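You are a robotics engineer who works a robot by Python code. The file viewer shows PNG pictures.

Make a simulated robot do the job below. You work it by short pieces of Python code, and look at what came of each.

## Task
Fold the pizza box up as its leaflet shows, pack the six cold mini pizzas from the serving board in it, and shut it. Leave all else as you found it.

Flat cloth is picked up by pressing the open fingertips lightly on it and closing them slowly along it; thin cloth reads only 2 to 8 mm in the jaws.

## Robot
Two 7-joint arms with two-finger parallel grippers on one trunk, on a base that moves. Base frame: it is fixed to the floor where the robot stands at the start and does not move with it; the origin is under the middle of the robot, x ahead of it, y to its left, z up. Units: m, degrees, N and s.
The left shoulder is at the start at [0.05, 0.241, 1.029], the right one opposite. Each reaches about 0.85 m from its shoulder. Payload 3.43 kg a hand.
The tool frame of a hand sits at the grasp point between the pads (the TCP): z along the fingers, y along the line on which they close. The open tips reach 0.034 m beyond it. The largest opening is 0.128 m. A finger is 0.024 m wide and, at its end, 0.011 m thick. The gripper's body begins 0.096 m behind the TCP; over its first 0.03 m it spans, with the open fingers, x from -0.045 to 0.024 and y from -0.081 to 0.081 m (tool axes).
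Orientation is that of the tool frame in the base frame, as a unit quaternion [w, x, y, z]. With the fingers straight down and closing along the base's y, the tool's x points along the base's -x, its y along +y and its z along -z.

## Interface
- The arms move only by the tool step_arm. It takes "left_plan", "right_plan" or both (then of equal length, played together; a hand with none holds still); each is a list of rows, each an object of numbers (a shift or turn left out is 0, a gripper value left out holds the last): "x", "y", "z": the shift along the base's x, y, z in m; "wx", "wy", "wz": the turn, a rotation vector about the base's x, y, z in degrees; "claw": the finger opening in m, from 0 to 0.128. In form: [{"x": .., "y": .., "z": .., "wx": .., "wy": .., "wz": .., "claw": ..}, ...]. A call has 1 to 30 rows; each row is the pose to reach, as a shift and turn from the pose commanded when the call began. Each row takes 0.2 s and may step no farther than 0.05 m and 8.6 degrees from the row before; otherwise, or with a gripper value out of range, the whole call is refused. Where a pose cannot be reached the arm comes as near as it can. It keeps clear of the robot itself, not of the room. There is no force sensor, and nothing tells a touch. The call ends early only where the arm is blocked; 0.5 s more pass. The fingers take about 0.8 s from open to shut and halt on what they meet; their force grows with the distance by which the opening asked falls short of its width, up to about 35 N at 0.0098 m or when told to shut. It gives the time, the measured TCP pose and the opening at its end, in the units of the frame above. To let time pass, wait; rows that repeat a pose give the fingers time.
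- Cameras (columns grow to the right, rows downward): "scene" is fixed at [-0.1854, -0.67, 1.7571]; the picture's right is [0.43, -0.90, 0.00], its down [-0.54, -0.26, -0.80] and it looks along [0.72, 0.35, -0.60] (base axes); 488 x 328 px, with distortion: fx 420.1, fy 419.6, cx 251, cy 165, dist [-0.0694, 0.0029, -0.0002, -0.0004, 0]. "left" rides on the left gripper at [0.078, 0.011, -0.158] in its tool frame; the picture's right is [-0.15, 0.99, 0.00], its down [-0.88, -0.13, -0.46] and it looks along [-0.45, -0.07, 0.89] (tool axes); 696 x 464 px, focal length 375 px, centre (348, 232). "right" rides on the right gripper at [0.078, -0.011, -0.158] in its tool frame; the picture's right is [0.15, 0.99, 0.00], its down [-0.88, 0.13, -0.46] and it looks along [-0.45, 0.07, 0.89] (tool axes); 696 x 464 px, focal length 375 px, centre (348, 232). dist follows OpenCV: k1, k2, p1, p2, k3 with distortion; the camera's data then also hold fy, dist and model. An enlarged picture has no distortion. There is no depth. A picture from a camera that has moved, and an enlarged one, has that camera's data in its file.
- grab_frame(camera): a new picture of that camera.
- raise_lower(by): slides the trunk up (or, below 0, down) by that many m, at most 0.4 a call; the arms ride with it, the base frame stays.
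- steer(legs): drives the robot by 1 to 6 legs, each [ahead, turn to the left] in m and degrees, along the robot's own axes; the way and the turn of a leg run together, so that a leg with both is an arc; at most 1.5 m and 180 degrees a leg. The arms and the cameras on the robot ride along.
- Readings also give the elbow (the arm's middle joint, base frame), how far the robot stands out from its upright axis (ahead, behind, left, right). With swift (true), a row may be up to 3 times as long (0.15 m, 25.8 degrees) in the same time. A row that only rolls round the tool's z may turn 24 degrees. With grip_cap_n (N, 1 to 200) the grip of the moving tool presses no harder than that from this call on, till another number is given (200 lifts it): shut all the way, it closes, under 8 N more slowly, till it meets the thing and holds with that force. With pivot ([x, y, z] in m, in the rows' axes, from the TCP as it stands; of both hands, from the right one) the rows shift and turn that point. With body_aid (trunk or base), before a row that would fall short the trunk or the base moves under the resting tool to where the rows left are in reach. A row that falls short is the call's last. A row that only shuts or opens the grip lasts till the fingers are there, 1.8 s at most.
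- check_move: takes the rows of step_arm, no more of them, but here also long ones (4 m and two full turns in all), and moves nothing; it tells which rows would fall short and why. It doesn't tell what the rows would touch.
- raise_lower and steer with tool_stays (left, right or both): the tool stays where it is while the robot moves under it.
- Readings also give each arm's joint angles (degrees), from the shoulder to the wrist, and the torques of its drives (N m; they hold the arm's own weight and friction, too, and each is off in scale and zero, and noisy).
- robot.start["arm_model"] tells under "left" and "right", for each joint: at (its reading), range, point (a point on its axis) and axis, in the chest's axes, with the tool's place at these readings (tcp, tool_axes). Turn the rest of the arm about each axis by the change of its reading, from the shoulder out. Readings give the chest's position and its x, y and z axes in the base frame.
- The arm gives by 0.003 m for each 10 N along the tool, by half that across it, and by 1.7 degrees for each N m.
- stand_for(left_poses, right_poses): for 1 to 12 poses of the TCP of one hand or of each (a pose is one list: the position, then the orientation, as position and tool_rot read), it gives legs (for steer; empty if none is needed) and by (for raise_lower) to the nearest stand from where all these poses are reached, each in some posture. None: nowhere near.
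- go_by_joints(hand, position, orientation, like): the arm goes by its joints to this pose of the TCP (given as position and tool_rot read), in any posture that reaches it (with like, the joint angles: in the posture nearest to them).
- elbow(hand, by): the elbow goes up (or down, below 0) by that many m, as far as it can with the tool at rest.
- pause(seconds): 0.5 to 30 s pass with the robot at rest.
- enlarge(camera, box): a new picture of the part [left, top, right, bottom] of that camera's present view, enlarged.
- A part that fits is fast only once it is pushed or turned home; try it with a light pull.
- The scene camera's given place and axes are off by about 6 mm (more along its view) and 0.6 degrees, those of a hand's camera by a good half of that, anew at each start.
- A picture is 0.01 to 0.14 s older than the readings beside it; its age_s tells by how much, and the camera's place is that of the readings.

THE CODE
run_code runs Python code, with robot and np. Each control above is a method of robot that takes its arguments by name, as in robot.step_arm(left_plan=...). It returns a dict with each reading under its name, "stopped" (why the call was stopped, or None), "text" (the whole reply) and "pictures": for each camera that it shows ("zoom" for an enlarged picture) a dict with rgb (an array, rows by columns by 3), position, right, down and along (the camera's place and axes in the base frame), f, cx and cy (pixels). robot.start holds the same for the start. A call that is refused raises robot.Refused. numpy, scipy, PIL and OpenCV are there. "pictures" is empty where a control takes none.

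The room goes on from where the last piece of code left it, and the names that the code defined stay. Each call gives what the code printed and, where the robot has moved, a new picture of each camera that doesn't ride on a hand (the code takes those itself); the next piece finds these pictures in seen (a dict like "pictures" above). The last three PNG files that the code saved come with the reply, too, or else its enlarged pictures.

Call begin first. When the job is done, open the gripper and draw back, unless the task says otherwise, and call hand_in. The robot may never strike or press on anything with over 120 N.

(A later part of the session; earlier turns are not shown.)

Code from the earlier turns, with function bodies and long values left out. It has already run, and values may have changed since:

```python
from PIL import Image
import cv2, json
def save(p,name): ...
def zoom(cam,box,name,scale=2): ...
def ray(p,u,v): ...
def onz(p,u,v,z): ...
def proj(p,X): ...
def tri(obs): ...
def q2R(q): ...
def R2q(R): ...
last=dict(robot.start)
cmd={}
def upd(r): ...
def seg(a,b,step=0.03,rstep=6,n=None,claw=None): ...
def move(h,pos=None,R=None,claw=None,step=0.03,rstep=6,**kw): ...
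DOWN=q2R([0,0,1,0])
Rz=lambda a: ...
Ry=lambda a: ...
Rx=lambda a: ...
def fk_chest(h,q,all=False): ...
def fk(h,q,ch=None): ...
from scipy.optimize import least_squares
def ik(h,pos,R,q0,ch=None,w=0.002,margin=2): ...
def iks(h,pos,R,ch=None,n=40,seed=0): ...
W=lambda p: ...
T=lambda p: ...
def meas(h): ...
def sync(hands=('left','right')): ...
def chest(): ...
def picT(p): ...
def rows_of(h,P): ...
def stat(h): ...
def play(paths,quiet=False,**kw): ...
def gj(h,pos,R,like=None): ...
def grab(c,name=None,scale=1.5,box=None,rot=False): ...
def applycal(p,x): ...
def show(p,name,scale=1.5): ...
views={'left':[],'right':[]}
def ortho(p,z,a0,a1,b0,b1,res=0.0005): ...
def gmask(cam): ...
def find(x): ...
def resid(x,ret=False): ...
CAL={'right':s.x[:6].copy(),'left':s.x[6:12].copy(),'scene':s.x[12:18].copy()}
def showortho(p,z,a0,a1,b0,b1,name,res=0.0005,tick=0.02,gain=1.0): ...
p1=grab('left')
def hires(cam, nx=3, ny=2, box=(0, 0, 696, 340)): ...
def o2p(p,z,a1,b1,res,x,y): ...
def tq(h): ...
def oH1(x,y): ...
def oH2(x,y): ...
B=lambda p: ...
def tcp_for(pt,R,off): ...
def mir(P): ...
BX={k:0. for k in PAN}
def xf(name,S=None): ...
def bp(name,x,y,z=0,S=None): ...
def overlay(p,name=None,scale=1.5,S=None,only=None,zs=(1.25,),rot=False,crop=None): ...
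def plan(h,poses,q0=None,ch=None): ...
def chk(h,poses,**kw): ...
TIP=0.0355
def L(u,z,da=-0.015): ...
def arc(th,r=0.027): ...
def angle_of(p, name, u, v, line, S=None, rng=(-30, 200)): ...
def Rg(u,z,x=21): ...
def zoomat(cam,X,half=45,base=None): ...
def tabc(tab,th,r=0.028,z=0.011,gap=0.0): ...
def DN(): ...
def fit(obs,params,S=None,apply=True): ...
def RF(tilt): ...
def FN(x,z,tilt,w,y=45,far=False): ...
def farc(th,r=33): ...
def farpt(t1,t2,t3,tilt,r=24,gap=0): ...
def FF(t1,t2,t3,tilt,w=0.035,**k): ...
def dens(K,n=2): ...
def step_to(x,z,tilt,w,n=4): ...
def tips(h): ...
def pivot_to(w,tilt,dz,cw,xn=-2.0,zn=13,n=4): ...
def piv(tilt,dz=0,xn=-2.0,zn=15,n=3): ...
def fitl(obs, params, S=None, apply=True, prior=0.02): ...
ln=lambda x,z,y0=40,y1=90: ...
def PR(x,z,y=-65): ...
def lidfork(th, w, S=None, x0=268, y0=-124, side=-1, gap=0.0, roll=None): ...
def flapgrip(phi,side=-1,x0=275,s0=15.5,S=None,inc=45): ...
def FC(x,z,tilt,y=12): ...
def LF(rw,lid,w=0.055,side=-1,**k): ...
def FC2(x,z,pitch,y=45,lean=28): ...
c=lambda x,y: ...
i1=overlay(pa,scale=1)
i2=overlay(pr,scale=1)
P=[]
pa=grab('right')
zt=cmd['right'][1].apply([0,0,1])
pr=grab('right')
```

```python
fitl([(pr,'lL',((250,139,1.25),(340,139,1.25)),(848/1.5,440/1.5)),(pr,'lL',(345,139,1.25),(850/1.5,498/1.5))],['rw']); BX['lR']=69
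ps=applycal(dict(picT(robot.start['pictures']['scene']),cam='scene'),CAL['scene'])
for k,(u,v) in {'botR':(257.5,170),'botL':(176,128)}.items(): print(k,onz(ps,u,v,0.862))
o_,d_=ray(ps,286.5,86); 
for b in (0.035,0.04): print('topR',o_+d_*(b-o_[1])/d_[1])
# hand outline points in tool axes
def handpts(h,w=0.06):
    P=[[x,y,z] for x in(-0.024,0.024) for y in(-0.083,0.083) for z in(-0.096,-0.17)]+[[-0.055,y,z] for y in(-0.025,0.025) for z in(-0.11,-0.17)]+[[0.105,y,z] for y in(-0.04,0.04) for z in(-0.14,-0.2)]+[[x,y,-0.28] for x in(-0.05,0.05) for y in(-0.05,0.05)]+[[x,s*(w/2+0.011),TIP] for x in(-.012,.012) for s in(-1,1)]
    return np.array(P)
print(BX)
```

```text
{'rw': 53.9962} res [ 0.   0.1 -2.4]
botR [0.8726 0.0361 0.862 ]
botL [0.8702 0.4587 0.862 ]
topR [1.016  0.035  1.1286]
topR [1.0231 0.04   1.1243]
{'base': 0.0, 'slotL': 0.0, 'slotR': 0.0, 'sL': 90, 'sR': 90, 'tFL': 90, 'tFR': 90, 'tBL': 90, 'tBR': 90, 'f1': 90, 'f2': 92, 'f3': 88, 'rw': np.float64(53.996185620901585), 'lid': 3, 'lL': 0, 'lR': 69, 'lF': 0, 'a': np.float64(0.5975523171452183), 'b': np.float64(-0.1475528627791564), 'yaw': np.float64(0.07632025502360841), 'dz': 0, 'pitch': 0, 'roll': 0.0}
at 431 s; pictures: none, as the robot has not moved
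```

```python
BX['rw']=52; BX['lid']=4
def FC3(x,z,y=-45,lean=28):
    R=Rz(BX['yaw'])*Rz(90)*Ry(-lean)*DOWN; return tcp_for(bp('base',x,y,z),R,[0.012,0,TIP]),R
move('right',[0.72,-0.30,1.06],Rz(45)*Ry(-20)*DOWN,claw=0.03,quiet=True)
move('left',claw=0.03,quiet=True)
P=cmd['left']; move('left',P[0]+[0,0.02,0.07],step=0.015,quiet=True)
move('left',[0.64,0.03,1.03],Rz(-60)*Ry(-30)*DOWN,quiet=True)
move('right',*FC3(3,75),quiet=True)
move('right',*FC3(3,5),step=0.015)
move('right',claw=0.0,quiet=True); move('right',claw=0.0); print(tips('right'))
BX.update(a=0.588,b=-0.168,yaw=0)
move('right',*FC3(3,5),step=0.005)
def clear_leaf(P,w=0.06):
    X=P[0]+P[1].apply(handpts('left',w)); m=X[:,1]>0.02
    return round(float(((0.871+0.556*(X[m,2]-0.862)-X[m,0])*0.874).min()),3) if m.any() else 9, round(float(X[:,2].min()),3)
LL=lambda rw,lid,**k:LF(rw,lid,w=0.06,side=1,y0=-117,**k)
g=LL(52,4,gap=0.006); zt=g[1].apply([0,0,1]); preL=(g[0]-0.05*zt,g[1])
S=dict(BX); S.update(rw=77,lid=11)
pth=[(preL[0]+[-0.08,0,0.03],preL[1]),preL,g,LL(65,9),LL(77,12)]+[flapgrip(f,side=1,S=S,x0=272) for f in (0,30,60,90,110)]
print([clear_leaf(p) for p in pth]); chk('left',pth); plan('left',pth);
pl=grab('left'); overlay(pl,'a.png',scale=1.2)
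```

```text
right at [ 0.5998 -0.1993  0.9054] err mm [-0.8 -0.7  2.1] rot err 0.26 w 0.0299 q [ 63  41 -81 121  73 -65 -12]
right at [ 0.5996 -0.1993  0.9055] err mm [-1.  -0.7  2.2] rot err 0.26 w 0.0086 q [ 63  41 -81 121  73 -65 -12]
[array([  6.4, -35.1,  12.8]), array([ -2.2, -35.1,  12.8])]
right at [ 0.5894 -0.2188  0.9049] err mm [-1.6  0.3  1.6] rot err 0.08 w 0.0085 q [ 62  46 -81 125  74 -64 -13]
[(0.161, 0.985), (0.077, 0.955), (0.06, 0.92), (0.103, 0.943), (0.13, 0.952), (0.102, 0.955), (0.168, 0.955), (0.225, 0.956), (0.273, 0.957), (9, 0.957)]
every row is in reach
left [ 0.727 -0.002  1.033] err 0.0000 [ 77.  58. -76.  95. 122. -69. -27.] elbow [0.47 0.32 1.18]
left [ 0.807 -0.002  1.003] err 0.0000 [ 77.  44. -76.  70. 122. -74. -37.] elbow [0.53 0.27 1.17]
left [ 0.807 -0.038  0.968] err 0.0000 [ 74.  40. -78.  71. 120. -68. -37.] elbow [0.53 0.26 1.15]
left [ 0.768 -0.032  0.984] err 0.0000 [ 72.  48. -76.  84. 118. -67. -49.] elbow [0.51 0.29 1.16]
left [ 0.737 -0.026  0.986] err 0.0000 [ 70.  53. -74.  92. 117. -65. -60.] elbow [0.49 0.31 1.15]
left [ 0.767 -0.018  0.99 ] err 0.0000 [ 72.  48. -73.  82. 119. -71. -65.] elbow [0.51 0.29 1.15]
left [ 0.747 -0.023  0.991] err 0.0001 [ 73.  61. -80. 110.  94. -46. -17.] elbow [0.46 0.33 1.17]
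left [ 0.732 -0.038  0.991] err 0.0002 [ 73.  57. -83. 128.  48. -58.  49.] elbow [0.47 0.32 1.17]
left [ 0.727 -0.058  0.991] err 0.0001 [ 72.  37. -83. 128.  33. -94.  86.] elbow [0.54 0.24 1.14]
left [ 0.729 -0.072  0.991] err 0.0000 [  71.   22.  -83.  118.   32. -112.  101.] elbow [0.58 0.17 1.13]
at 442 s; pictures: scene, a.png
```

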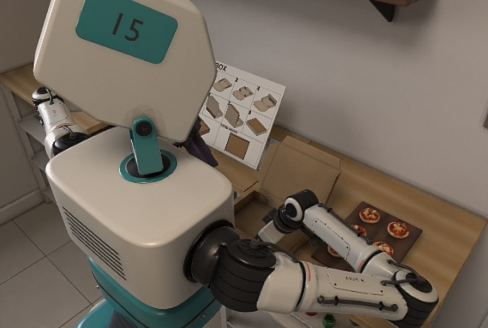

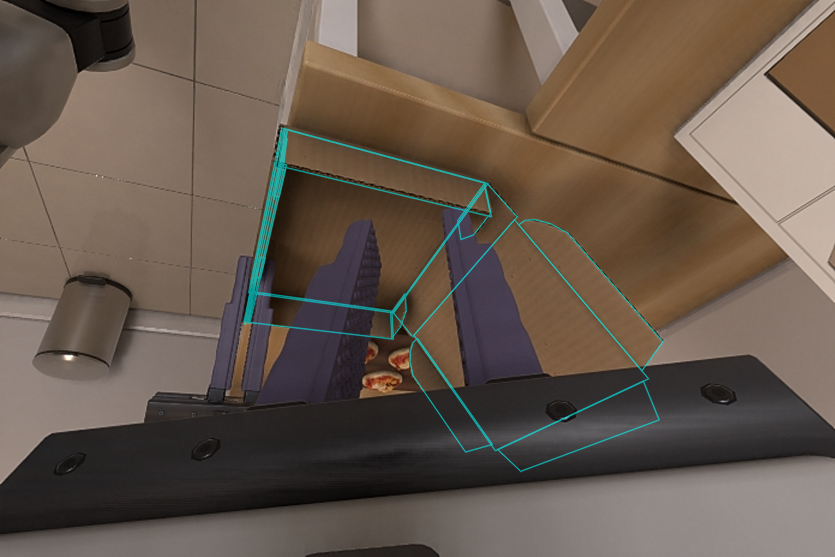

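```python
BX['b']-=0.0007
move('left',*pth[0],claw=0.06,quiet=True)
move('left',*preL,quiet=True)
move('left',*g,step=0.01)
pa=grab('left'); i1=overlay(pa,scale=1)
K=np.array([(52,4),(60,7),(68,10),(77,12)])
play({'left':[LL(*k) for k in dens(K,3)]})
BX.update(rw=76,lid=11)
G=flapgrip(0,side=1,x0=272); yv=G[1].apply([0,1,0])
move('left',G[0]-yv*(0.03-0.00125),G[1],step=0.004)
play({'left':seg(cmd['left'],(G[0]-yv*(0.015-0.00125),G[1]),n=3,claw=0.03)},quiet=True)
play({'left':seg(cmd['left'],(G[0]-yv*(0.0035-0.00125),G[1]),n=3,claw=0.007)},quiet=True); move('left',claw=0.007)
pl=grab('left'); Image.fromarray(i1).save('a.png'); overlay(pl,'b.png',scale=2,crop=(0,20,446,340),zs=(0.0,),only=['sR','sL','rw','lid','lL','f1'])
```

```text
left at [ 0.8053 -0.0372  0.9672] err mm [-1.5  0.5 -0.8] rot err 0.17 w 0.0605 q [ 75  40 -79  71 121 -68 -36]
left at [ 0.7363 -0.0271  0.9878] err mm [-0.7 -0.1  1.6] rot err 0.32 w 0.0605 q [ 70  53 -73  92 116 -66 -59]
left at [ 0.7417 -0.0187  0.9918] err mm [ 0.8 -0.1  0.7] rot err 0.29 w 0.0605 q [ 71  52 -73  89 119 -70 -61]
left at [ 0.7689 -0.0181  0.991 ] err mm [1.5 0.5 1.3] rot err 0.3 w 0.0074 q [ 73  47 -74  80 119 -72 -64]
at 451 s; pictures: scene, a.png, b.png
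```

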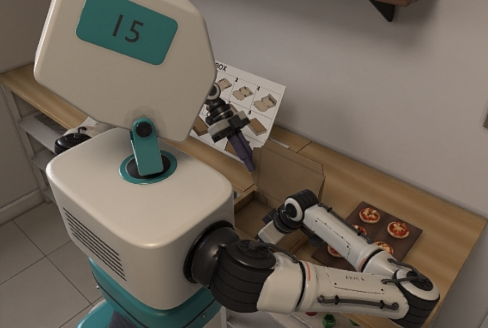

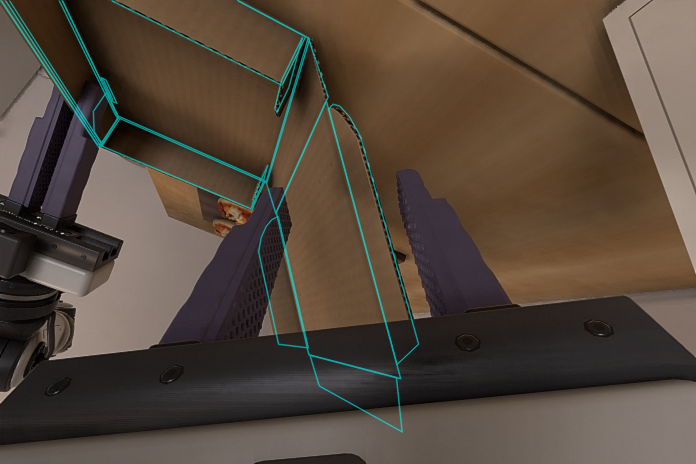

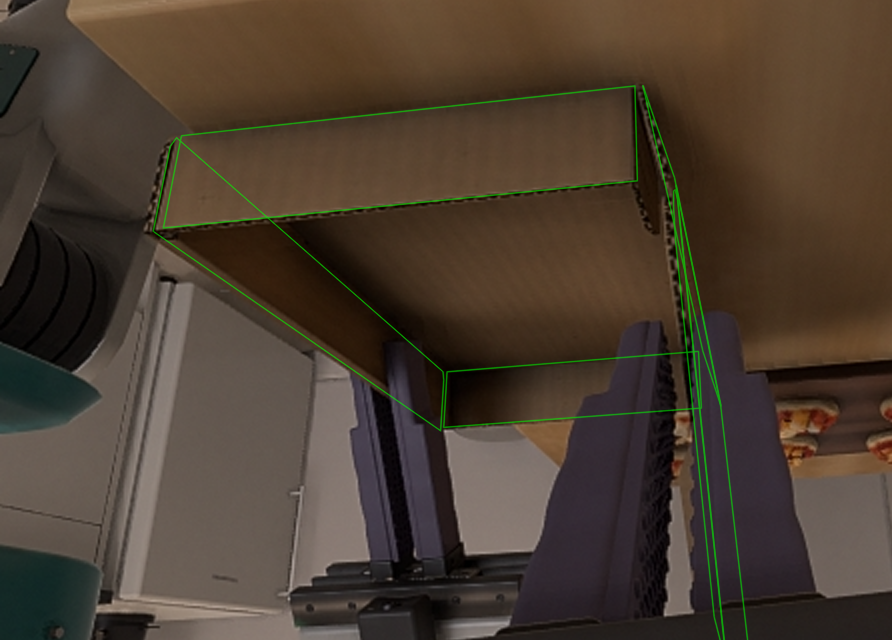

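```python
def fingers_ov(p,h,w,scale=3,crop=(290,140,410,260)):
    im=cv2.resize(p['rgb'],None,fx=scale,fy=scale,interpolation=cv2.INTER_CUBIC); t,R=p['tool']
    raw=applycal(p,np.zeros(6))
    for q,col in((p,(0,255,0)),(raw,(255,255,0))):
        for s in(-1,1):
            X=t+R.apply([[0.012,s*w/2,-0.05],[0.012,s*w/2,0.034],[-0.012,s*w/2,0.034]])
            cv2.polylines(im,[np.round((proj(q,X)*scale)*16).astype(np.int32)],False,col,1,cv2.LINE_AA,4)
    return im[crop[1]*scale:crop[3]*scale,crop[0]*scale:crop[2]*scale]
pr=grab('right')
Image.fromarray(np.hstack([fingers_ov(pl,'left',last['left_width'],4,(290,140,410,300)),fingers_ov(pr,'right',last['right_width'],4,(290,140,410,300)),fingers_ov(views['left'][0],'left',0.128,4,(430,140,510,300))])).save('a.png')
```

```text
at 451 s; pictures: a.png
```

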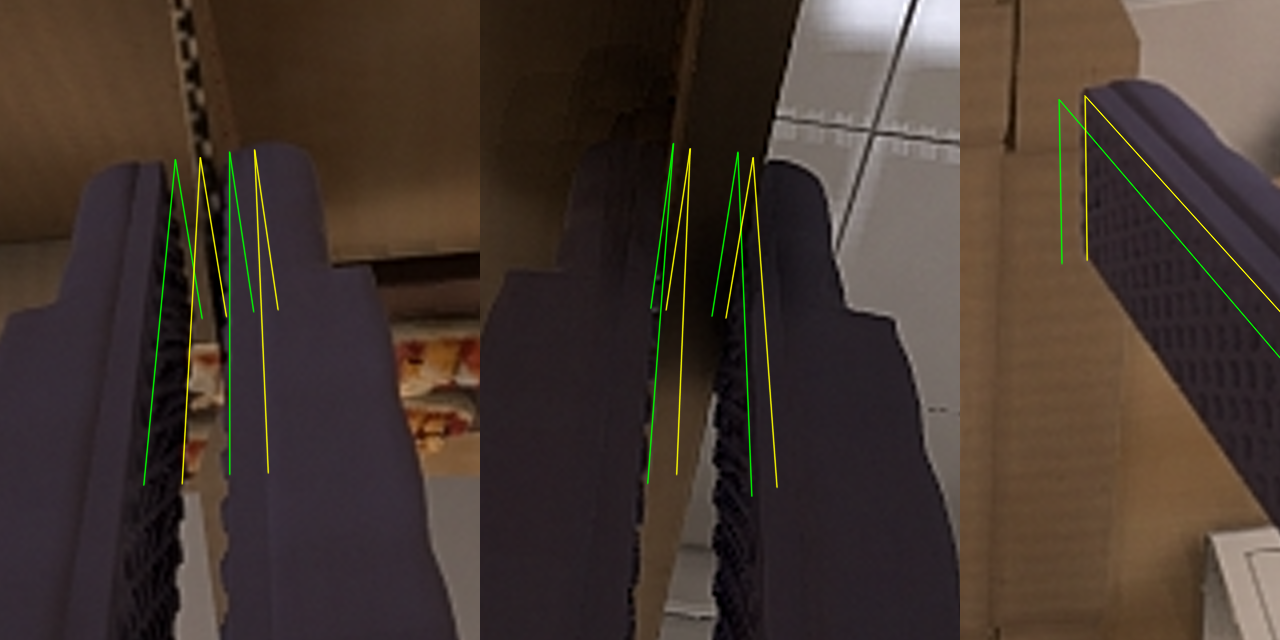

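```python
BX['b']-=0.0005; BX.update(rw=77,lid=11)
FL=lambda f,S=None:flapgrip(f,side=1,x0=272,S=S)
move('left',*FL(0),quiet=True); move('left',claw=0.0,quiet=True); move('left',claw=0.0)
play({'left':[FL(f) for f in np.arange(5,111,5)]}); stat('right')
pa=grab('left'); BX['lL']=110; i1=overlay(pa,scale=1)
play({'left':[FL(f) for f in list(np.arange(104,67,-6))]},quiet=True)
P=[]
for t in np.linspace(0,1,7)[1:]:
    S=dict(BX); S['rw']=77+(53-77)*t; S['lid']=11+(4-11)*t; P.append(FL(68,S))
play({'left':P}); BX.update(rw=53,lid=4,lL=68)
move('left',claw=0.012)
zt=cmd['left'][1].apply([0,0,1])
move('left',cmd['left'][0]-0.05*zt,step=0.01)
pl=grab('left'); i2=overlay(pl,scale=1)
Image.fromarray(np.hstack([i1,i2])).save('a.png')
```

```text
left at [ 0.7657 -0.018   0.9897] err mm [-1.8  1.1 -0.1] rot err 0.31 w 0.0016 q [ 72  48 -74  82 119 -71 -64]
left at [ 0.7282 -0.0734  0.992 ] err mm [-1.1  0.2  0.9] rot err 0.22 w 0.0016 q [  74   22  -85  118   35 -112  103]
right at [ 0.5892 -0.2189  0.9044] err mm [-1.8  0.2  1.1] rot err 0.21 w 0.0086 q [ 64  46 -82 125  74 -63 -13]
left at [ 0.7961 -0.044   0.9908] err mm [-0.6  0.4  1.9] rot err 0.23 w 0.0016 q [ 85  36 -82  88  88 -77  34]
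left at [ 0.7961 -0.0446  0.9893] err mm [-0.7 -0.1  0.4] rot err 0.15 w 0.0119 q [ 85  36 -82  89  88 -77  34]
left at [ 0.7864 -0.0305  1.0376] err mm [-2.1  0.7  1.2] rot err 0.15 w 0.0118 q [ 89  39 -79  91  91 -82  34]
at 463 s; pictures: scene, a.png
```

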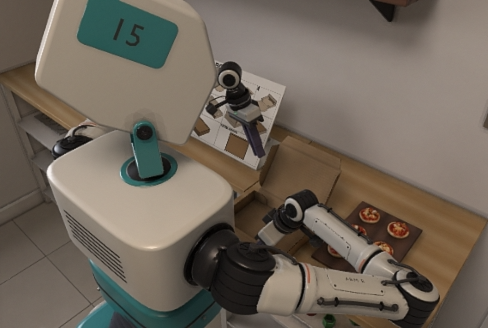

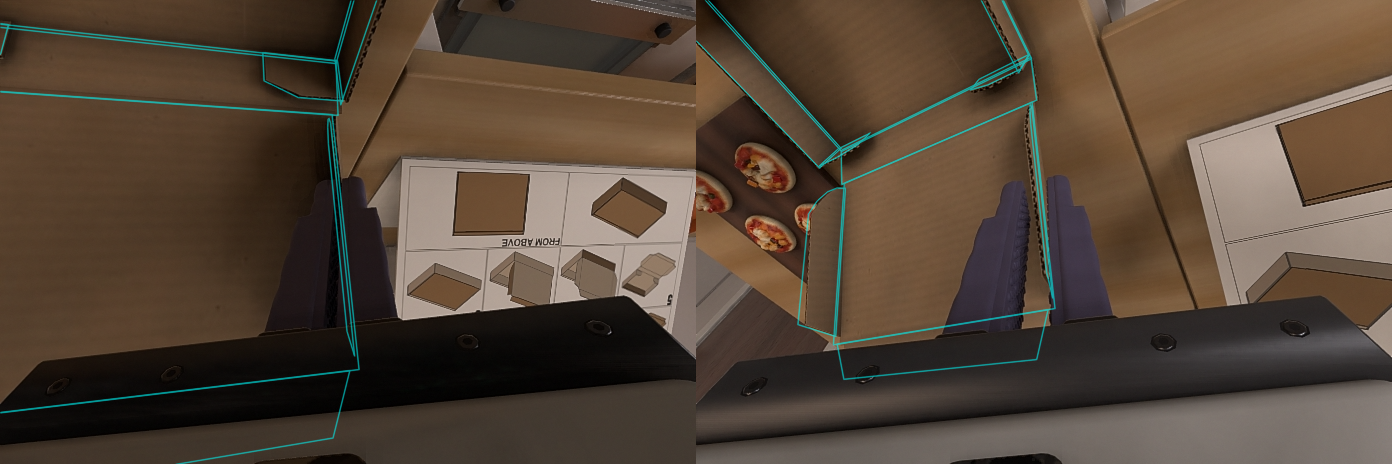

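```python
BX.update(lL=70,lR=70,rw=52,lid=4,a=BX['a']-0.001)
YF=60
def frontgrip(phi,rw,lid,s=8):
    S=dict(BX); S.update(rw=rw,lid=lid,lF=phi); R=RF(rw+lid+phi-90)
    return tcp_for(bp('lF',363.2+s,YF,0,S),R,[0,0,TIP]),R
def fronthook(rw,lid,tilt,w,gap=0.0,depth=0.018):
    S=dict(BX); S.update(rw=rw,lid=lid,lF=0); R=RF(tilt); E=bp('lF',392.8,YF,-1.25,S)
    return tcp_for(E,R,[0,w/2-gap,TIP-depth]),R
h0=fronthook(52,4,10,0.06,gap=0.008)
pth=[(np.array([0.74,-0.08,1.12]),RF(10)),(h0[0]+[0,0,0.035],h0[1]),h0,fronthook(65,9,5,0.06),fronthook(77,13,0,0.06),frontgrip(0,77,13),frontgrip(30,70,10),frontgrip(60,62,8),frontgrip(85,55,6),frontgrip(110,52,6)]
print([clear_leaf(p) for p in pth]); chk('left',pth); plan('left',pth);
move('left',cmd['left'][0]+[-0.04,0,0.06],quiet=True)
move('left',*pth[0],claw=0.06)
pl=grab('left'); overlay(pl,'a.png',scale=1.2)
```

```text
[(0.297, 1.078), (9, 1.052), (9, 1.017), (9, 1.051), (9, 1.068), (9, 1.064), (9, 1.046), (9, 1.023), (9, 1.001), (9, 0.973)]
every row is in reach
left [ 0.74 -0.08  1.12] err 0.0000 [ 102.   25.  -80.   92.   92. -101.  -23.] elbow [0.58 0.18 1.27]
left [ 0.859 -0.109  1.094] err 0.0001 [100.   7. -84.  53.  86. -95. -45.] elbow [0.6  0.09 1.27]
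left [ 0.859 -0.109  1.059] err 0.0000 [ 97.   8. -85.  56.  85. -91. -43.] elbow [0.6  0.1  1.25]
left [ 0.792 -0.109  1.09 ] err 0.0000 [ 99.  14. -82.  71.  91. -99. -33.] elbow [0.6  0.13 1.26]
left [ 0.734 -0.109  1.103] err 0.0000 [  99.   17.  -80.   81.   97. -104.  -25.] elbow [0.59 0.14 1.26]
left [ 0.763 -0.109  1.099] err 0.0000 [  99.   14.  -81.   72.   95. -104.  -31.] elbow [0.6  0.13 1.26]
left [ 0.78  -0.109  1.093] err 0.0000 [100.  21. -84.  92.  81. -92. -21.] elbow [0.59 0.16 1.26]
left [ 0.798 -0.109  1.076] err 0.0000 [ 98.  25. -91. 107.  58. -85.  -7.] elbow [0.58 0.18 1.25]
left [ 0.817 -0.109  1.055] err 0.0001 [ 94.  25. -99. 113.  34. -83.   5.] elbow [0.58 0.19 1.23]
left [ 0.819 -0.109  1.034] err 0.0000 [  87.   22. -112.  114.    0.  -90.   20.] elbow [0.59 0.17 1.19]
left at [ 0.7388 -0.0795  1.1222] err mm [-1.2  0.5  2.2] rot err 0.29 w 0.0605 q [ 103   25  -80   92   93 -101  -23]
at 467 s; pictures: scene, a.png
```

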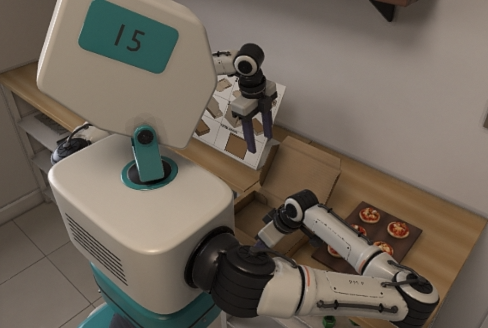

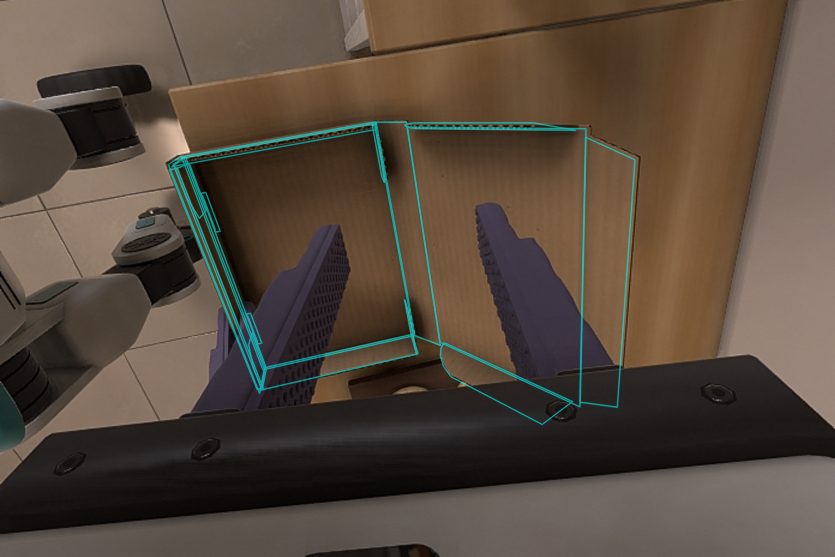

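```python
BX['rw']=51.3
h0=fronthook(51.3,4,10,0.06,gap=0.008)
move('left',h0[0]+[0,0,0.04],h0[1],quiet=True)
move('left',*h0,step=0.012)
K=np.array([(51.3,4,10),(58,6.5,7.5),(65,9,5),(71,11,2.5),(77,13,0)])
play({'left':[fronthook(*k,0.06) for k in dens(K,3)]})
pa=grab('left'); BX.update(rw=77,lid=13); i1=overlay(pa,scale=1)
G=frontgrip(0,77,13); yv=G[1].apply([0,1,0])
play({'left':seg(cmd['left'],(G[0]-yv*(0.015-0.00125),G[1]),n=3,claw=0.03)},quiet=True)
play({'left':seg(cmd['left'],(G[0]-yv*(0.0035-0.00125),G[1]),n=3,claw=0.007)},quiet=True); move('left',claw=0.007)
pl=grab('left'); i2=overlay(pl,scale=1)
Image.fromarray(np.hstack([i1,i2])).save('a.png'); grab('scene','b.png',1.5,box=[230,100,350,200]);
```

```text
left at [ 0.8607 -0.1076  1.0591] err mm [-0.6  1.6  1.5] rot err 0.24 w 0.0605 q [ 98   8 -86  55  86 -91 -44]
left at [ 0.735  -0.108   1.1031] err mm [0.5 1.2 0. ] rot err 0.42 w 0.0606 q [ 101   18  -81   81   98 -103  -25]
left at [ 0.76   -0.1083  1.0997] err mm [-1.   0.9  0.2] rot err 0.23 w 0.0067 q [ 100   15  -82   73   97 -103  -31]
at 475 s; pictures: scene, a.png, b.png
```

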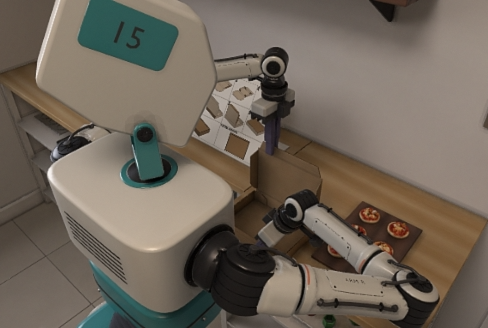

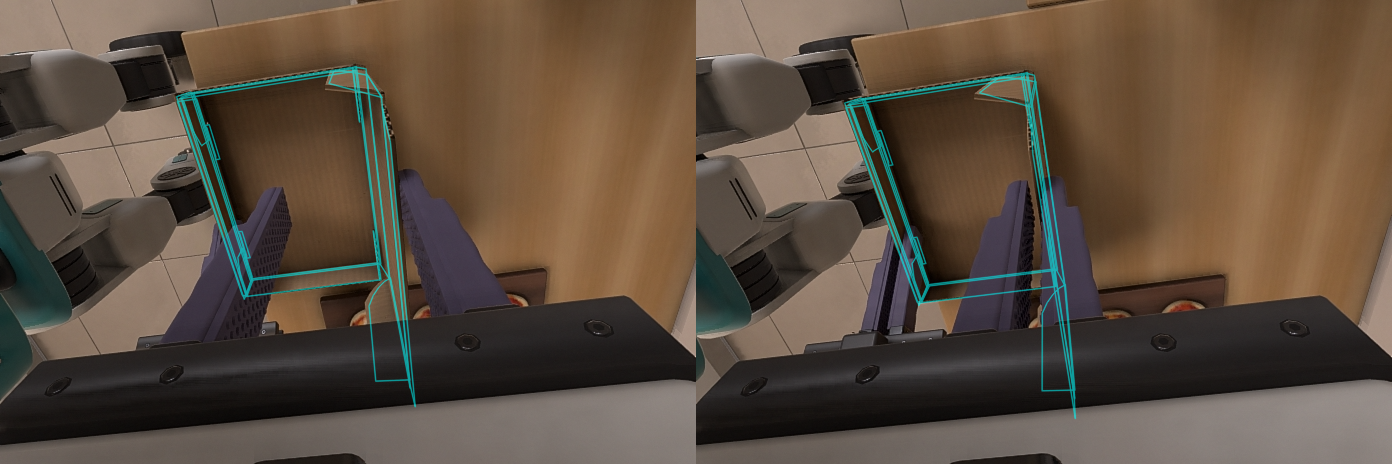

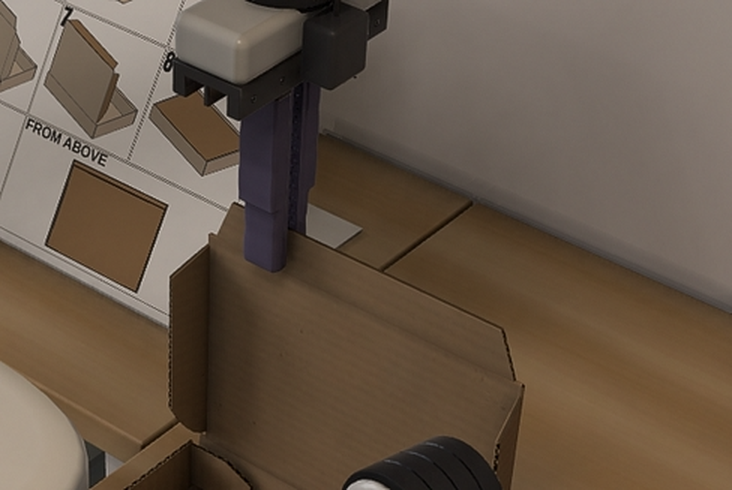

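```python
move('left',*G,quiet=True); move('left',claw=0.0,quiet=True); move('left',claw=0.0)
K=np.array([(0,77,13),(30,69,11),(60,61,9),(85,55,8),(112,51,8)])
play({'left':[frontgrip(*k) for k in dens(K,6)]}); stat('right')
pa=grab('left'); BX.update(rw=51,lid=8,lF=112); i1=overlay(pa,scale=1)
K=np.array([(112,51,8),(70,51.5,4.5)])
play({'left':[frontgrip(*k) for k in dens(K,8)]}); BX.update(rw=51.5,lid=4.5,lF=70)
move('left',claw=0.014)
zt=cmd['left'][1].apply([0,0,1])
move('left',cmd['left'][0]-0.05*zt,step=0.01)
pl=grab('left'); i2=overlay(pl,scale=1)
Image.fromarray(np.hstack([i1,i2])).save('a.png'); grab('scene','b.png',1.5,box=[230,110,380,230]);
```

```text
left at [ 0.7629 -0.1096  1.1002] err mm [-0.4 -0.4  0.7] rot err 0.23 w 0.0019 q [ 101   14  -82   72   97 -103  -31]
left at [ 0.8162 -0.1088  1.0333] err mm [-0.6  0.4  0.6] rot err 0.27 w 0.0019 q [  89   21 -114  115   -2  -92   22]
right at [ 0.5908 -0.2184  0.9048] err mm [-0.2  0.6  1.5] rot err 0.04 w 0.0085 q [ 65  46 -81 126  76 -65 -12]
left at [ 0.8414 -0.1097  1.0584] err mm [ 0.5 -0.5  1.5] rot err 0.35 w 0.0019 q [100  22 -94  93  65 -78 -15]
left at [ 0.8409 -0.11    1.0586] err mm [ 0.1 -0.8  1.7] rot err 0.19 w 0.0136 q [100  22 -94  94  65 -78 -15]
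left at [ 0.8107 -0.108   1.0981] err mm [-0.8  1.2  0.7] rot err 0.28 w 0.0136 q [104  23 -92  99  68 -83 -13]
at 486 s; pictures: scene, a.png, b.png
```

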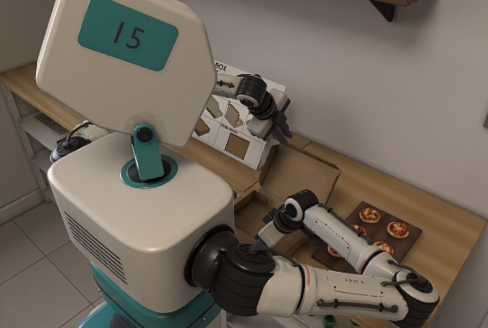

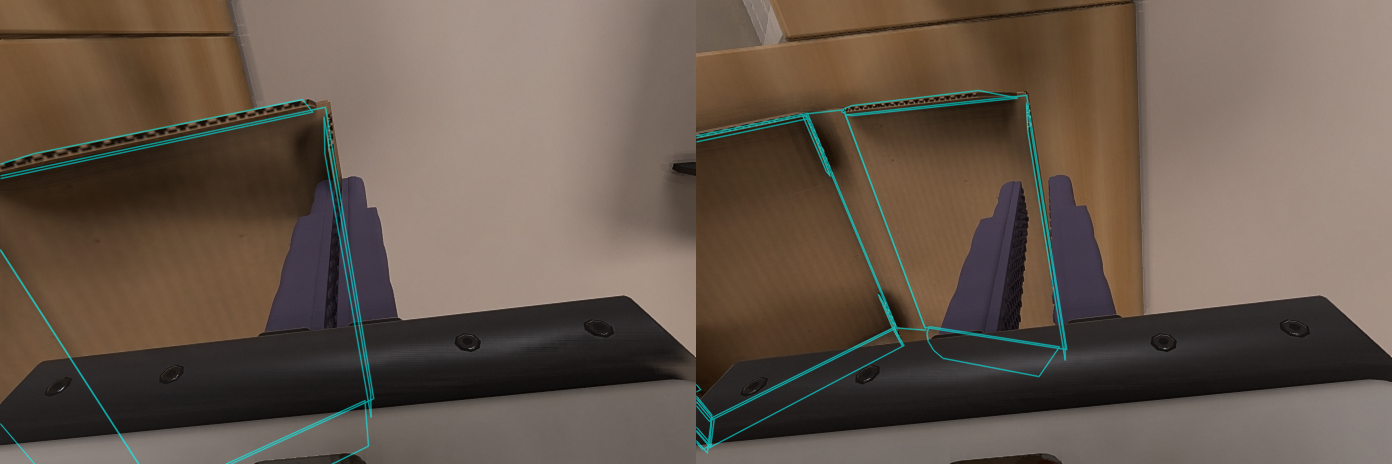

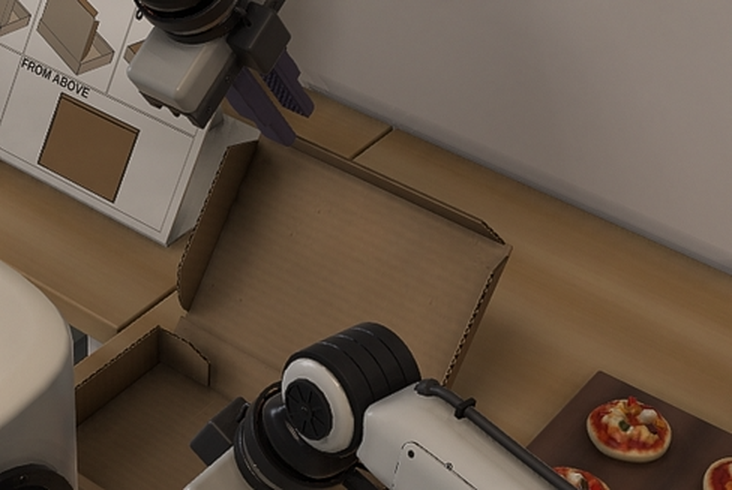

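```python
move('left',[0.70,-0.02,1.12],RF(10),quiet=True)
move('left',[0.62,0.08,1.08],Rz(-45)*DOWN,quiet=True)
BX.update(a=0.615,b=-0.160,yaw=0)
move('right',*FC3(3,5),step=0.005)
move('right',claw=0.03,quiet=True)
move('right',cmd['right'][0]+[0,-0.02,0.07],step=0.015,quiet=True)
move('right',[0.70,-0.40,1.03],Rz(30)*Ry(-10)*DOWN,claw=0.128,quiet=True)
move('right',[0.77,-0.45,1.03],Ry(-4)*DOWN)
pP=grab('right')
# fit a rim circle to each pizza's outline in all calibrated views
def outline(p,c):
    hsv=cv2.cvtColor(p['rgb'],cv2.COLOR_RGB2HSV); g=p['rgb'].astype(float)[...,0]
    m=gmask(p['cam']); out=[]
    for t in np.radians(np.arange(0,360,10)):
        rr=np.arange(0.026,0.042,0.0002); X=np.c_[c[0]+rr*np.cos(t),c[1]+rr*np.sin(t),np.full(len(rr),0.877)]
        uv=proj(p,X)
        if (uv<2).any() or (uv[:,0]>693).any() or (uv[:,1]>461).any() or not m[uv[:,1].astype(int),uv[:,0].astype(int)].all(): continue
        v=cv2.remap(g.astype(np.float32),(uv[:,0]-.5).astype(np.float32)[None],(uv[:,1]-.5).astype(np.float32)[None],cv2.INTER_LINEAR)[0]
        thr=np.median(v[-10:])+25; i=np.where(v>thr)[0]
        if len(i) and i[-1]<len(v)-8: out.append(uv[i[-1]])
    return out
im=showortho(pP,0.877,0.65,0.98,-0.57,-0.31,'a.png',res=0.0004)
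```

```text
right at [ 0.6159 -0.211   0.9046] err mm [-2.1  0.1  1.3] rot err 0.04 w 0.0085 q [ 65  43 -81 120  78 -65 -16]
right at [ 0.7674 -0.4497  1.0315] err mm [-2.6  0.3  1.5] rot err 0.09 w 0.1277 q [  87   49  -75   91   86 -100   42]
at 497 s; pictures: scene, a.png
```

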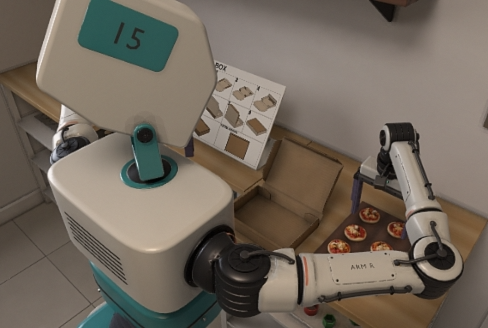

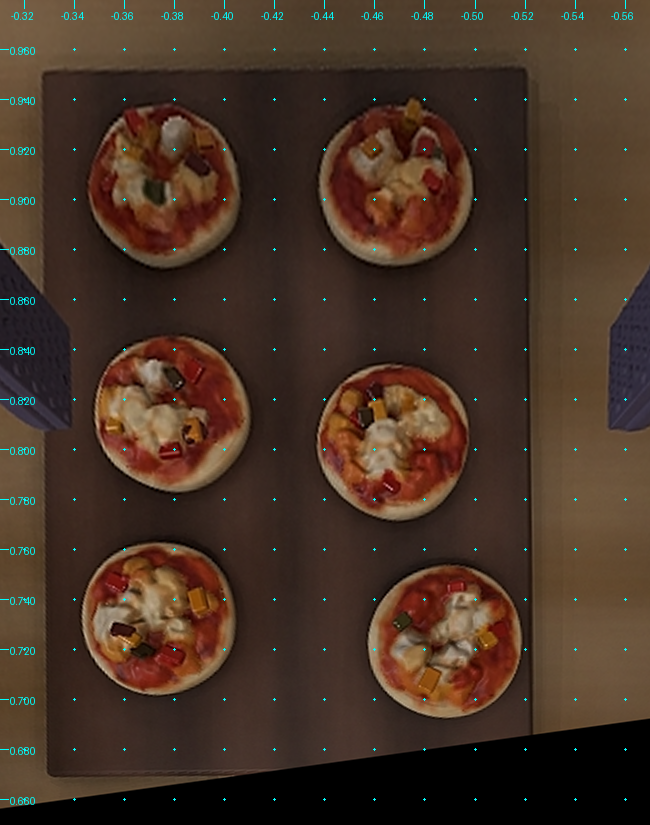

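```python
PZ=[(0.7325,-0.374),(0.8145,-0.379),(0.905,-0.376),(0.7235,-0.488),(0.803,-0.4675),(0.905,-0.469)]
VV=views['right']+views['left']+[pP]
PF=[]
for c0 in PZ:
    R_=[ray(p,*uv) for p in VV for uv in outline(p,c0)]
    O=np.array([r[0] for r in R_]); D=np.array([r[1] for r in R_])
    def f(x):
        X=O+D*((x[2]-O[:,2])/D[:,2])[:,None]; v=X[:,:2]-x[:2]; n=v/np.linalg.norm(v,axis=1)[:,None]
        sl=np.abs((D[:,:2]*n).sum(1)/D[:,2])
        return (np.linalg.norm(v,axis=1)-x[3]-0.004*(np.sqrt(1+sl**2)-1))*1000
    s=least_squares(f,[*c0,0.877,0.031],loss='cauchy',f_scale=0.7); PF.append(s.x); print(s.x,len(O),np.median(np.abs(s.fun)).round(2))
# board's front left top corner
X,e=tri([(views['right'][5],1276-696,967-928),(views['right'][3],1114-696,511-464),(views['left'][3],913-696,555-464),(views['left'][2],278,529-464),(views['right'][4],523,1039-928)]); print(X,e)
```

```text
[ 0.7331 -0.373   0.8775  0.0307] 426 0.42
[ 0.8149 -0.3783  0.8774  0.0308] 412 0.49
[ 0.9055 -0.3751  0.8774  0.0304] 297 0.71
[ 0.724  -0.4875  0.8765  0.0306] 422 0.62
[ 0.8038 -0.4667  0.8774  0.0305] 414 0.58
[ 0.9053 -0.4676  0.8775  0.0308] 314 0.58
[ 0.6701 -0.3259  0.8645] [0.0020999785796062087, 0.0016038319282306727, 0.001046448948944358, 0.00023892555811982932, 0.0021075256188327657]
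at 497 s; pictures: none, as the robot has not moved
```

```python
t,R=p1['tool']
def onx(p,u,v,x=0.012):
    t,R=p['tool']; o,d=ray(p,u,v); o=R.inv().apply(o-t); d=R.inv().apply(d); return np.round((o+d*(x-o[0])/d[0])*1000,1)
for uv in [(483,272),(538,267),(474,320),(546,311),(453,324),(558,313),(443,370),(567,365),(412,490),(585,478)]: print(onx(p1,uv[0]/1.5,uv[1]/1.5),end=' ')
move('right',[0.70,-0.30,1.04],Rz(0)*Ry(-4)*DOWN,quiet=True)
move('right',[0.685,-0.17,1.02],DOWN)
pr=grab('right'); overlay(pr,'a.png',scale=2,crop=(60,0,660,340),only=['sL','sR','f1','f3','tBL','tBR','rw'],zs=(0.,))
```

```text
[12.  -7.1 32.1] [12.  12.7 29.3] [ 12.   -7.1 -10. ] [ 12.   14.  -10.3] [ 12.  -13.2 -10.9] [ 12.   17.4 -12.9] [ 12.  -12.6 -38.5] [ 12.   17.7 -43.8] [ 12.  -12.7 -82.2] [ 12.   17.9 -84.1] right at [ 0.6846 -0.1701  1.0212] err mm [-0.4 -0.1  1.2] rot err 0.42 w 0.1277 q [  89   12  -80   90   89 -100   79]
at 501 s; pictures: scene, a.png
```

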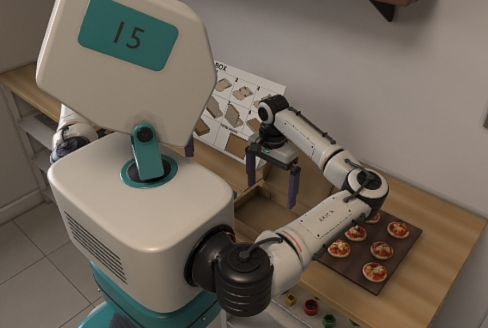

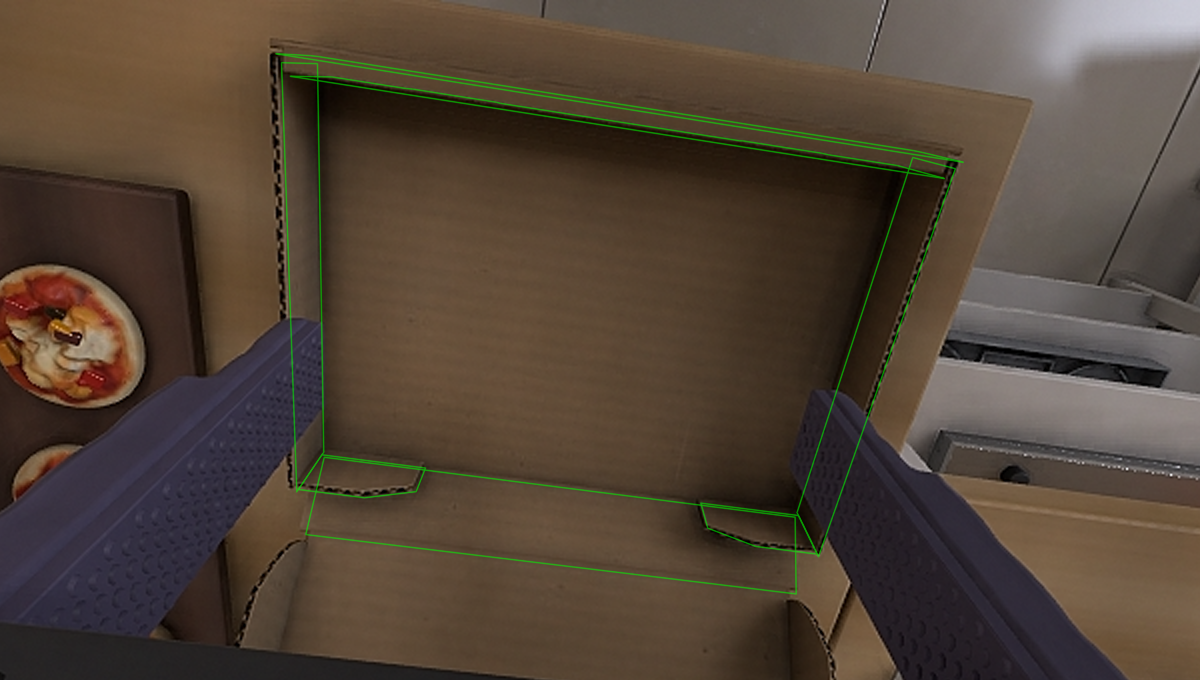

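```python
c=lambda x,y:(60+x/2,y/2)
fitl([(pr,'sR',(2.4,-151.7,0),c(275,54)),(pr,'sL',(2.4,151.7,0),c(953,162)),(pr,'sR',(164.9,-151.7,0),c(291,486)),(pr,'sL',(164.9,151.7,0),c(817,552))],['a','b','yaw'])
SL=[(121,67.5),(121,0),(53,67.5),(53,0),(121,-67.5),(53,-67.5)]
def fclear(c,yaw,others,w,walls=True):
    u=Rz(yaw).apply([0,1,0])[:2]; v=np.array([u[1],-u[0]])
    P=np.array([np.array(c)+s*u*r+v*l for s in(-1,1) for r in(w/2,w/2+5,w/2+11) for l in np.linspace(-12,12,7)])
    d=[np.linalg.norm(P-np.array(o),axis=1).min()-31 for o in others]+[99]
    if walls: d+=[P[:,0].min()-7.5,163.5-P[:,0].max(),113-np.abs(P[:,1]).max()]
    return min(d)
order=[0,3,1,4,2,5]; JOB=[]
for i,(k,sl) in enumerate(zip(order,SL)):
    oth=[PF[j][:2]*1000 for j in order[i+1:]]
    best=max(range(-70,71,5),key=lambda y:min(fclear(sl,y,SL[:i],68),12)-abs(y)*0.002)
    bp_=max(range(-70,71,5),key=lambda y:min(fclear(PF[k][:2]*1000,y,oth,76,False),9)-abs(y-best)*0.002)
    JOB.append((k,bp_,sl,best)); print(k,sl,'place yaw',best,round(fclear(sl,best,SL[:i],68),1),'pick yaw',bp_,round(fclear(PF[k][:2]*1000,bp_,oth,76,False),1))
ZP=0.8725+TIP+0.0015
def pickpose(k,yaw,z): return np.array([PF[k][0],PF[k][1],z]),Rz(yaw)*DOWN
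k,y1,sl,y2=JOB[0]
move('right',*pickpose(k,y1,1.0),claw=0.078,quiet=True)
move('right',*pickpose(k,y1,0.935))
move('right',*pickpose(k,y1,ZP+0.003),step=0.008)
pa=grab('right')
move('right',*pickpose(k,y1,ZP),step=0.002)
show(pa,'a.png',1.2)
```

```text
{'a': 0.6128, 'b': -0.1618, 'yaw': -0.0558} res [ 0.3 -0.1 -0.2 -0.3  0.5  0.3 -0.7  0.1]
0 (121, 67.5) place yaw -40 3.3 pick yaw -40 23.1
3 (121, 0) place yaw -45 2.2 pick yaw -40 9.1
1 (53, 67.5) place yaw -45 5.2 pick yaw -45 16.7
4 (53, 0) place yaw -45 4.8 pick yaw -45 33.3
2 (121, -67.5) place yaw -45 2.2 pick yaw -45 24.8
5 (53, -67.5) place yaw -45 4.8 pick yaw -45 99
right at [ 0.7332 -0.3726  0.9347] err mm [ 0.1  0.4 -0.3] rot err 0.42 w 0.0782 q [ 79  42 -81  96  82 -92  94]
right at [ 0.7313 -0.374   0.9134] err mm [-1.8 -0.9  0.9] rot err 0.48 w 0.0782 q [ 77  42 -82  96  80 -90  94]
right at [ 0.7326 -0.3728  0.9097] err mm [-0.5  0.3  0.2] rot err 0.34 w 0.0782 q [ 76  42 -82  96  80 -90  94]
at 506 s; pictures: scene, a.png
```

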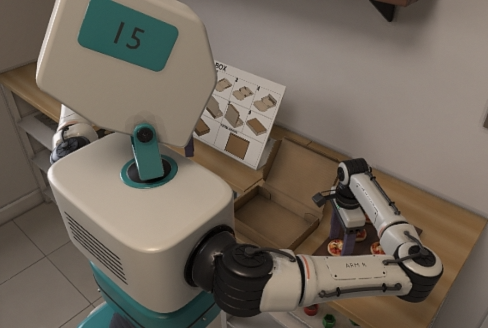

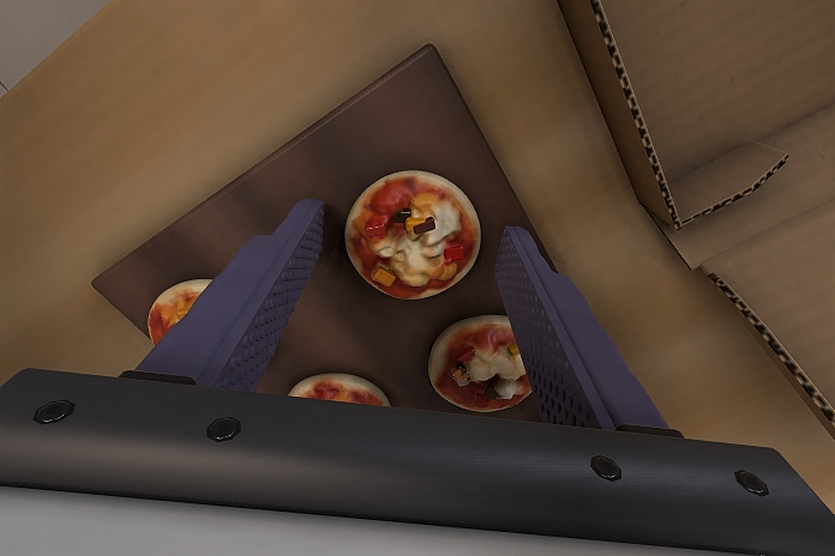

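```python
ZP=0.9085
move('right',*pickpose(k,y1,ZP),step=0.002,quiet=True)
move('right',claw=0.0,grip_cap_n=6); move('right',claw=0.0)
move('right',*pickpose(k,y1,0.925),step=0.005)
pa=grab('right')
move('right',*pickpose(k,y1,0.965),step=0.012,quiet=True)
def placepose(sl,yaw,z):
    P=bp('base',*sl); P[2]=z; return P,Rz(yaw)*DOWN
move('right',*placepose(sl,y2,0.965),step=0.02)
pb=grab('right')
Image.fromarray(np.hstack([pa['rgb'],overlay(pb,scale=1,only=['base','sL','sR','tBL','tBR'])])).save('a.png')
```

```text
right at [ 0.732  -0.3741  0.9095] err mm [-1.2 -1.1  1. ] rot err 0.34 w 0.0601 q [ 76  42 -82  96  80 -90  94]
right at [ 0.732  -0.3741  0.9095] err mm [-1.2 -1.1  1. ] rot err 0.34 w 0.0601 q [ 76  42 -82  96  80 -90  94]
right at [ 0.7316 -0.3732  0.9264] err mm [-1.5 -0.1  1.4] rot err 0.34 w 0.0601 q [ 78  42 -81  97  81 -92  94]
right at [ 0.7333 -0.0955  0.967 ] err mm [-0.6 -1.1  2. ] rot err 0.43 w 0.0601 q [ 85  -4 -82  65  82 -95 109]
at 516 s; pictures: scene, a.png
```

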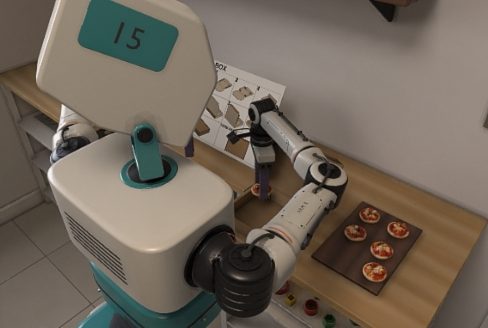

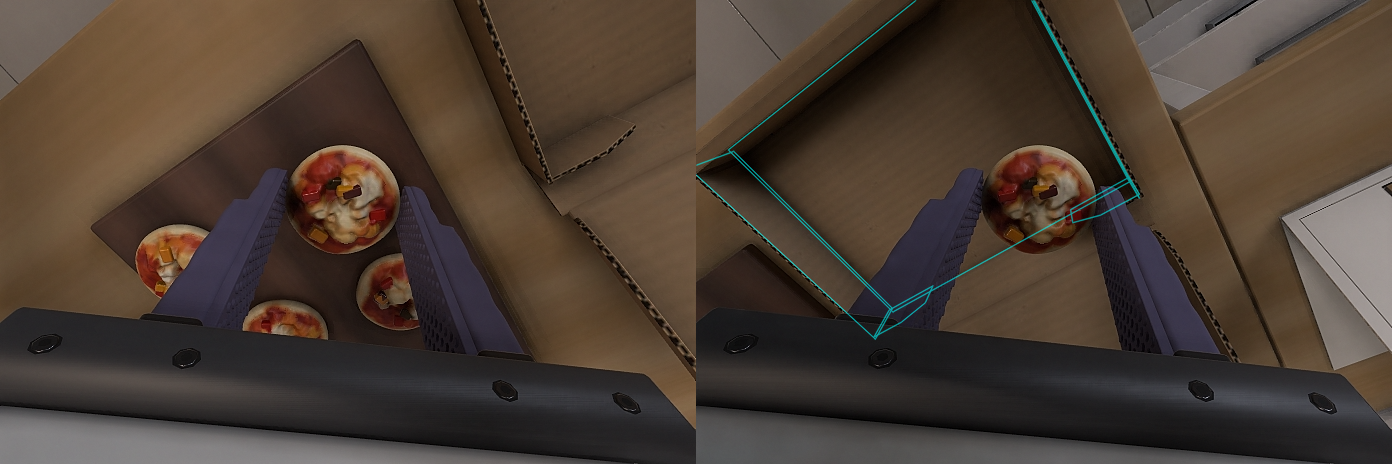

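```python
ZL=0.8995
def place(sl,yaw):
    move('right',*placepose(sl,yaw,0.915),step=0.012,quiet=True)
    move('right',*placepose(sl,yaw,ZL),step=0.004)
    move('right',claw=0.068,quiet=True)
    move('right',*placepose(sl,yaw,0.915),step=0.005,quiet=True)
    move('right',*placepose(sl,yaw,0.965),step=0.02,quiet=True)
place(sl,y2)
pb=grab('right'); overlay(pb,'a.png',scale=1.2,only=['base','sL','sR','tBL','tBR'])
for kk,yy in((2,50),(5,0),(5,45)): chk('right',[(np.array([0.75,-0.40,1.0]),Rz(yy)*DOWN),pickpose(kk,yy,0.97),pickpose(kk,yy,ZP)])
```

```text
right at [ 0.7326 -0.0944  0.9005] err mm [-1.2 -0.   1. ] rot err 0.34 w 0.0601 q [ 78  -4 -86  63  77 -89 108]
every row is in reach
every row is in reach
every row is in reach
at 522 s; pictures: scene, a.png
```

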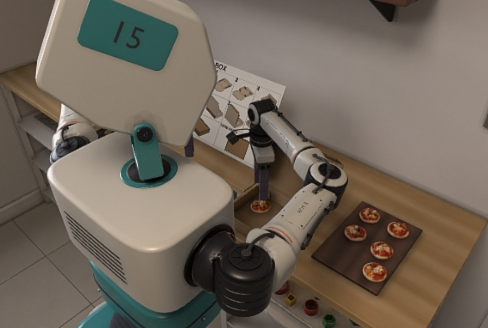

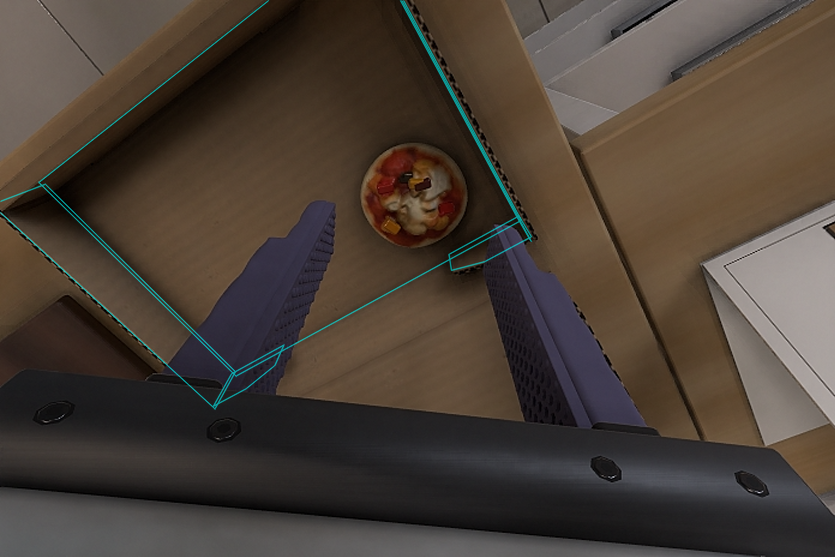

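```python
def transfer(k,y1,sl,y2):
    via=np.array([min(PF[k][0],0.74),min(PF[k][1],-0.38),0.975])
    move('right',[min(cmd['right'][0][0],0.72),-0.30,0.975],claw=0.076,quiet=True)
    move('right',via,Rz(y1)*DOWN,quiet=True)
    move('right',*pickpose(k,y1,0.945),quiet=True)
    move('right',*pickpose(k,y1,0.917),step=0.012,quiet=True)
    move('right',*pickpose(k,y1,ZP),step=0.004)
    move('right',claw=0.0,quiet=True); move('right',claw=0.0,quiet=True)
    move('right',*pickpose(k,y1,0.925),step=0.005)
    pa=grab('right')
    assert 0.055<last['right_width']<0.064
    move('right',*pickpose(k,y1,0.965),step=0.012,quiet=True)
    if PF[k][0]>0.76: move('right',via-[0,0,0.01],step=0.02,quiet=True)
    move('right',*placepose(sl,y2,0.965),step=0.02,quiet=True)
    assert 0.055<last['right_width']<0.064
    place(sl,y2)
    pb=grab('right')
    return np.hstack([pa['rgb'][:340],overlay(pb,scale=1,only=['base','sL','sR'])[:340]])
i1=transfer(*JOB[1]); i2=transfer(*JOB[2])
Image.fromarray(np.vstack([i1,i2])).save('a.png')
```

```text
right at [ 0.7239 -0.4886  0.9093] err mm [-0.1 -1.   0.8] rot err 0.42 w 0.0761 q [ 74  58 -80  97  81 -88  79]
right at [ 0.723  -0.488   0.9257] err mm [-1.  -0.5  0.7] rot err 0.28 w 0.059 q [ 76  58 -79  98  82 -90  80]
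right at [ 0.7335 -0.1631  0.9006] err mm [-0.3 -1.2  1.1] rot err 0.26 w 0.059 q [ 77   8 -85  76  77 -90 113]
right at [ 0.8149 -0.3788  0.9092] err mm [-0.  -0.4  0.7] rot err 0.1 w 0.0763 q [ 78  31 -80  72  79 -90  85]
right at [ 0.8138 -0.378   0.924 ] err mm [-1.2  0.4 -1. ] rot err 0.23 w 0.0594 q [ 79  32 -80  72  80 -91  85]
right at [ 0.6645 -0.093   0.9002] err mm [-1.3  1.4  0.7] rot err 0.23 w 0.0594 q [ 76   0 -86  81  75 -92 127]
at 562 s; pictures: scene, a.png
```

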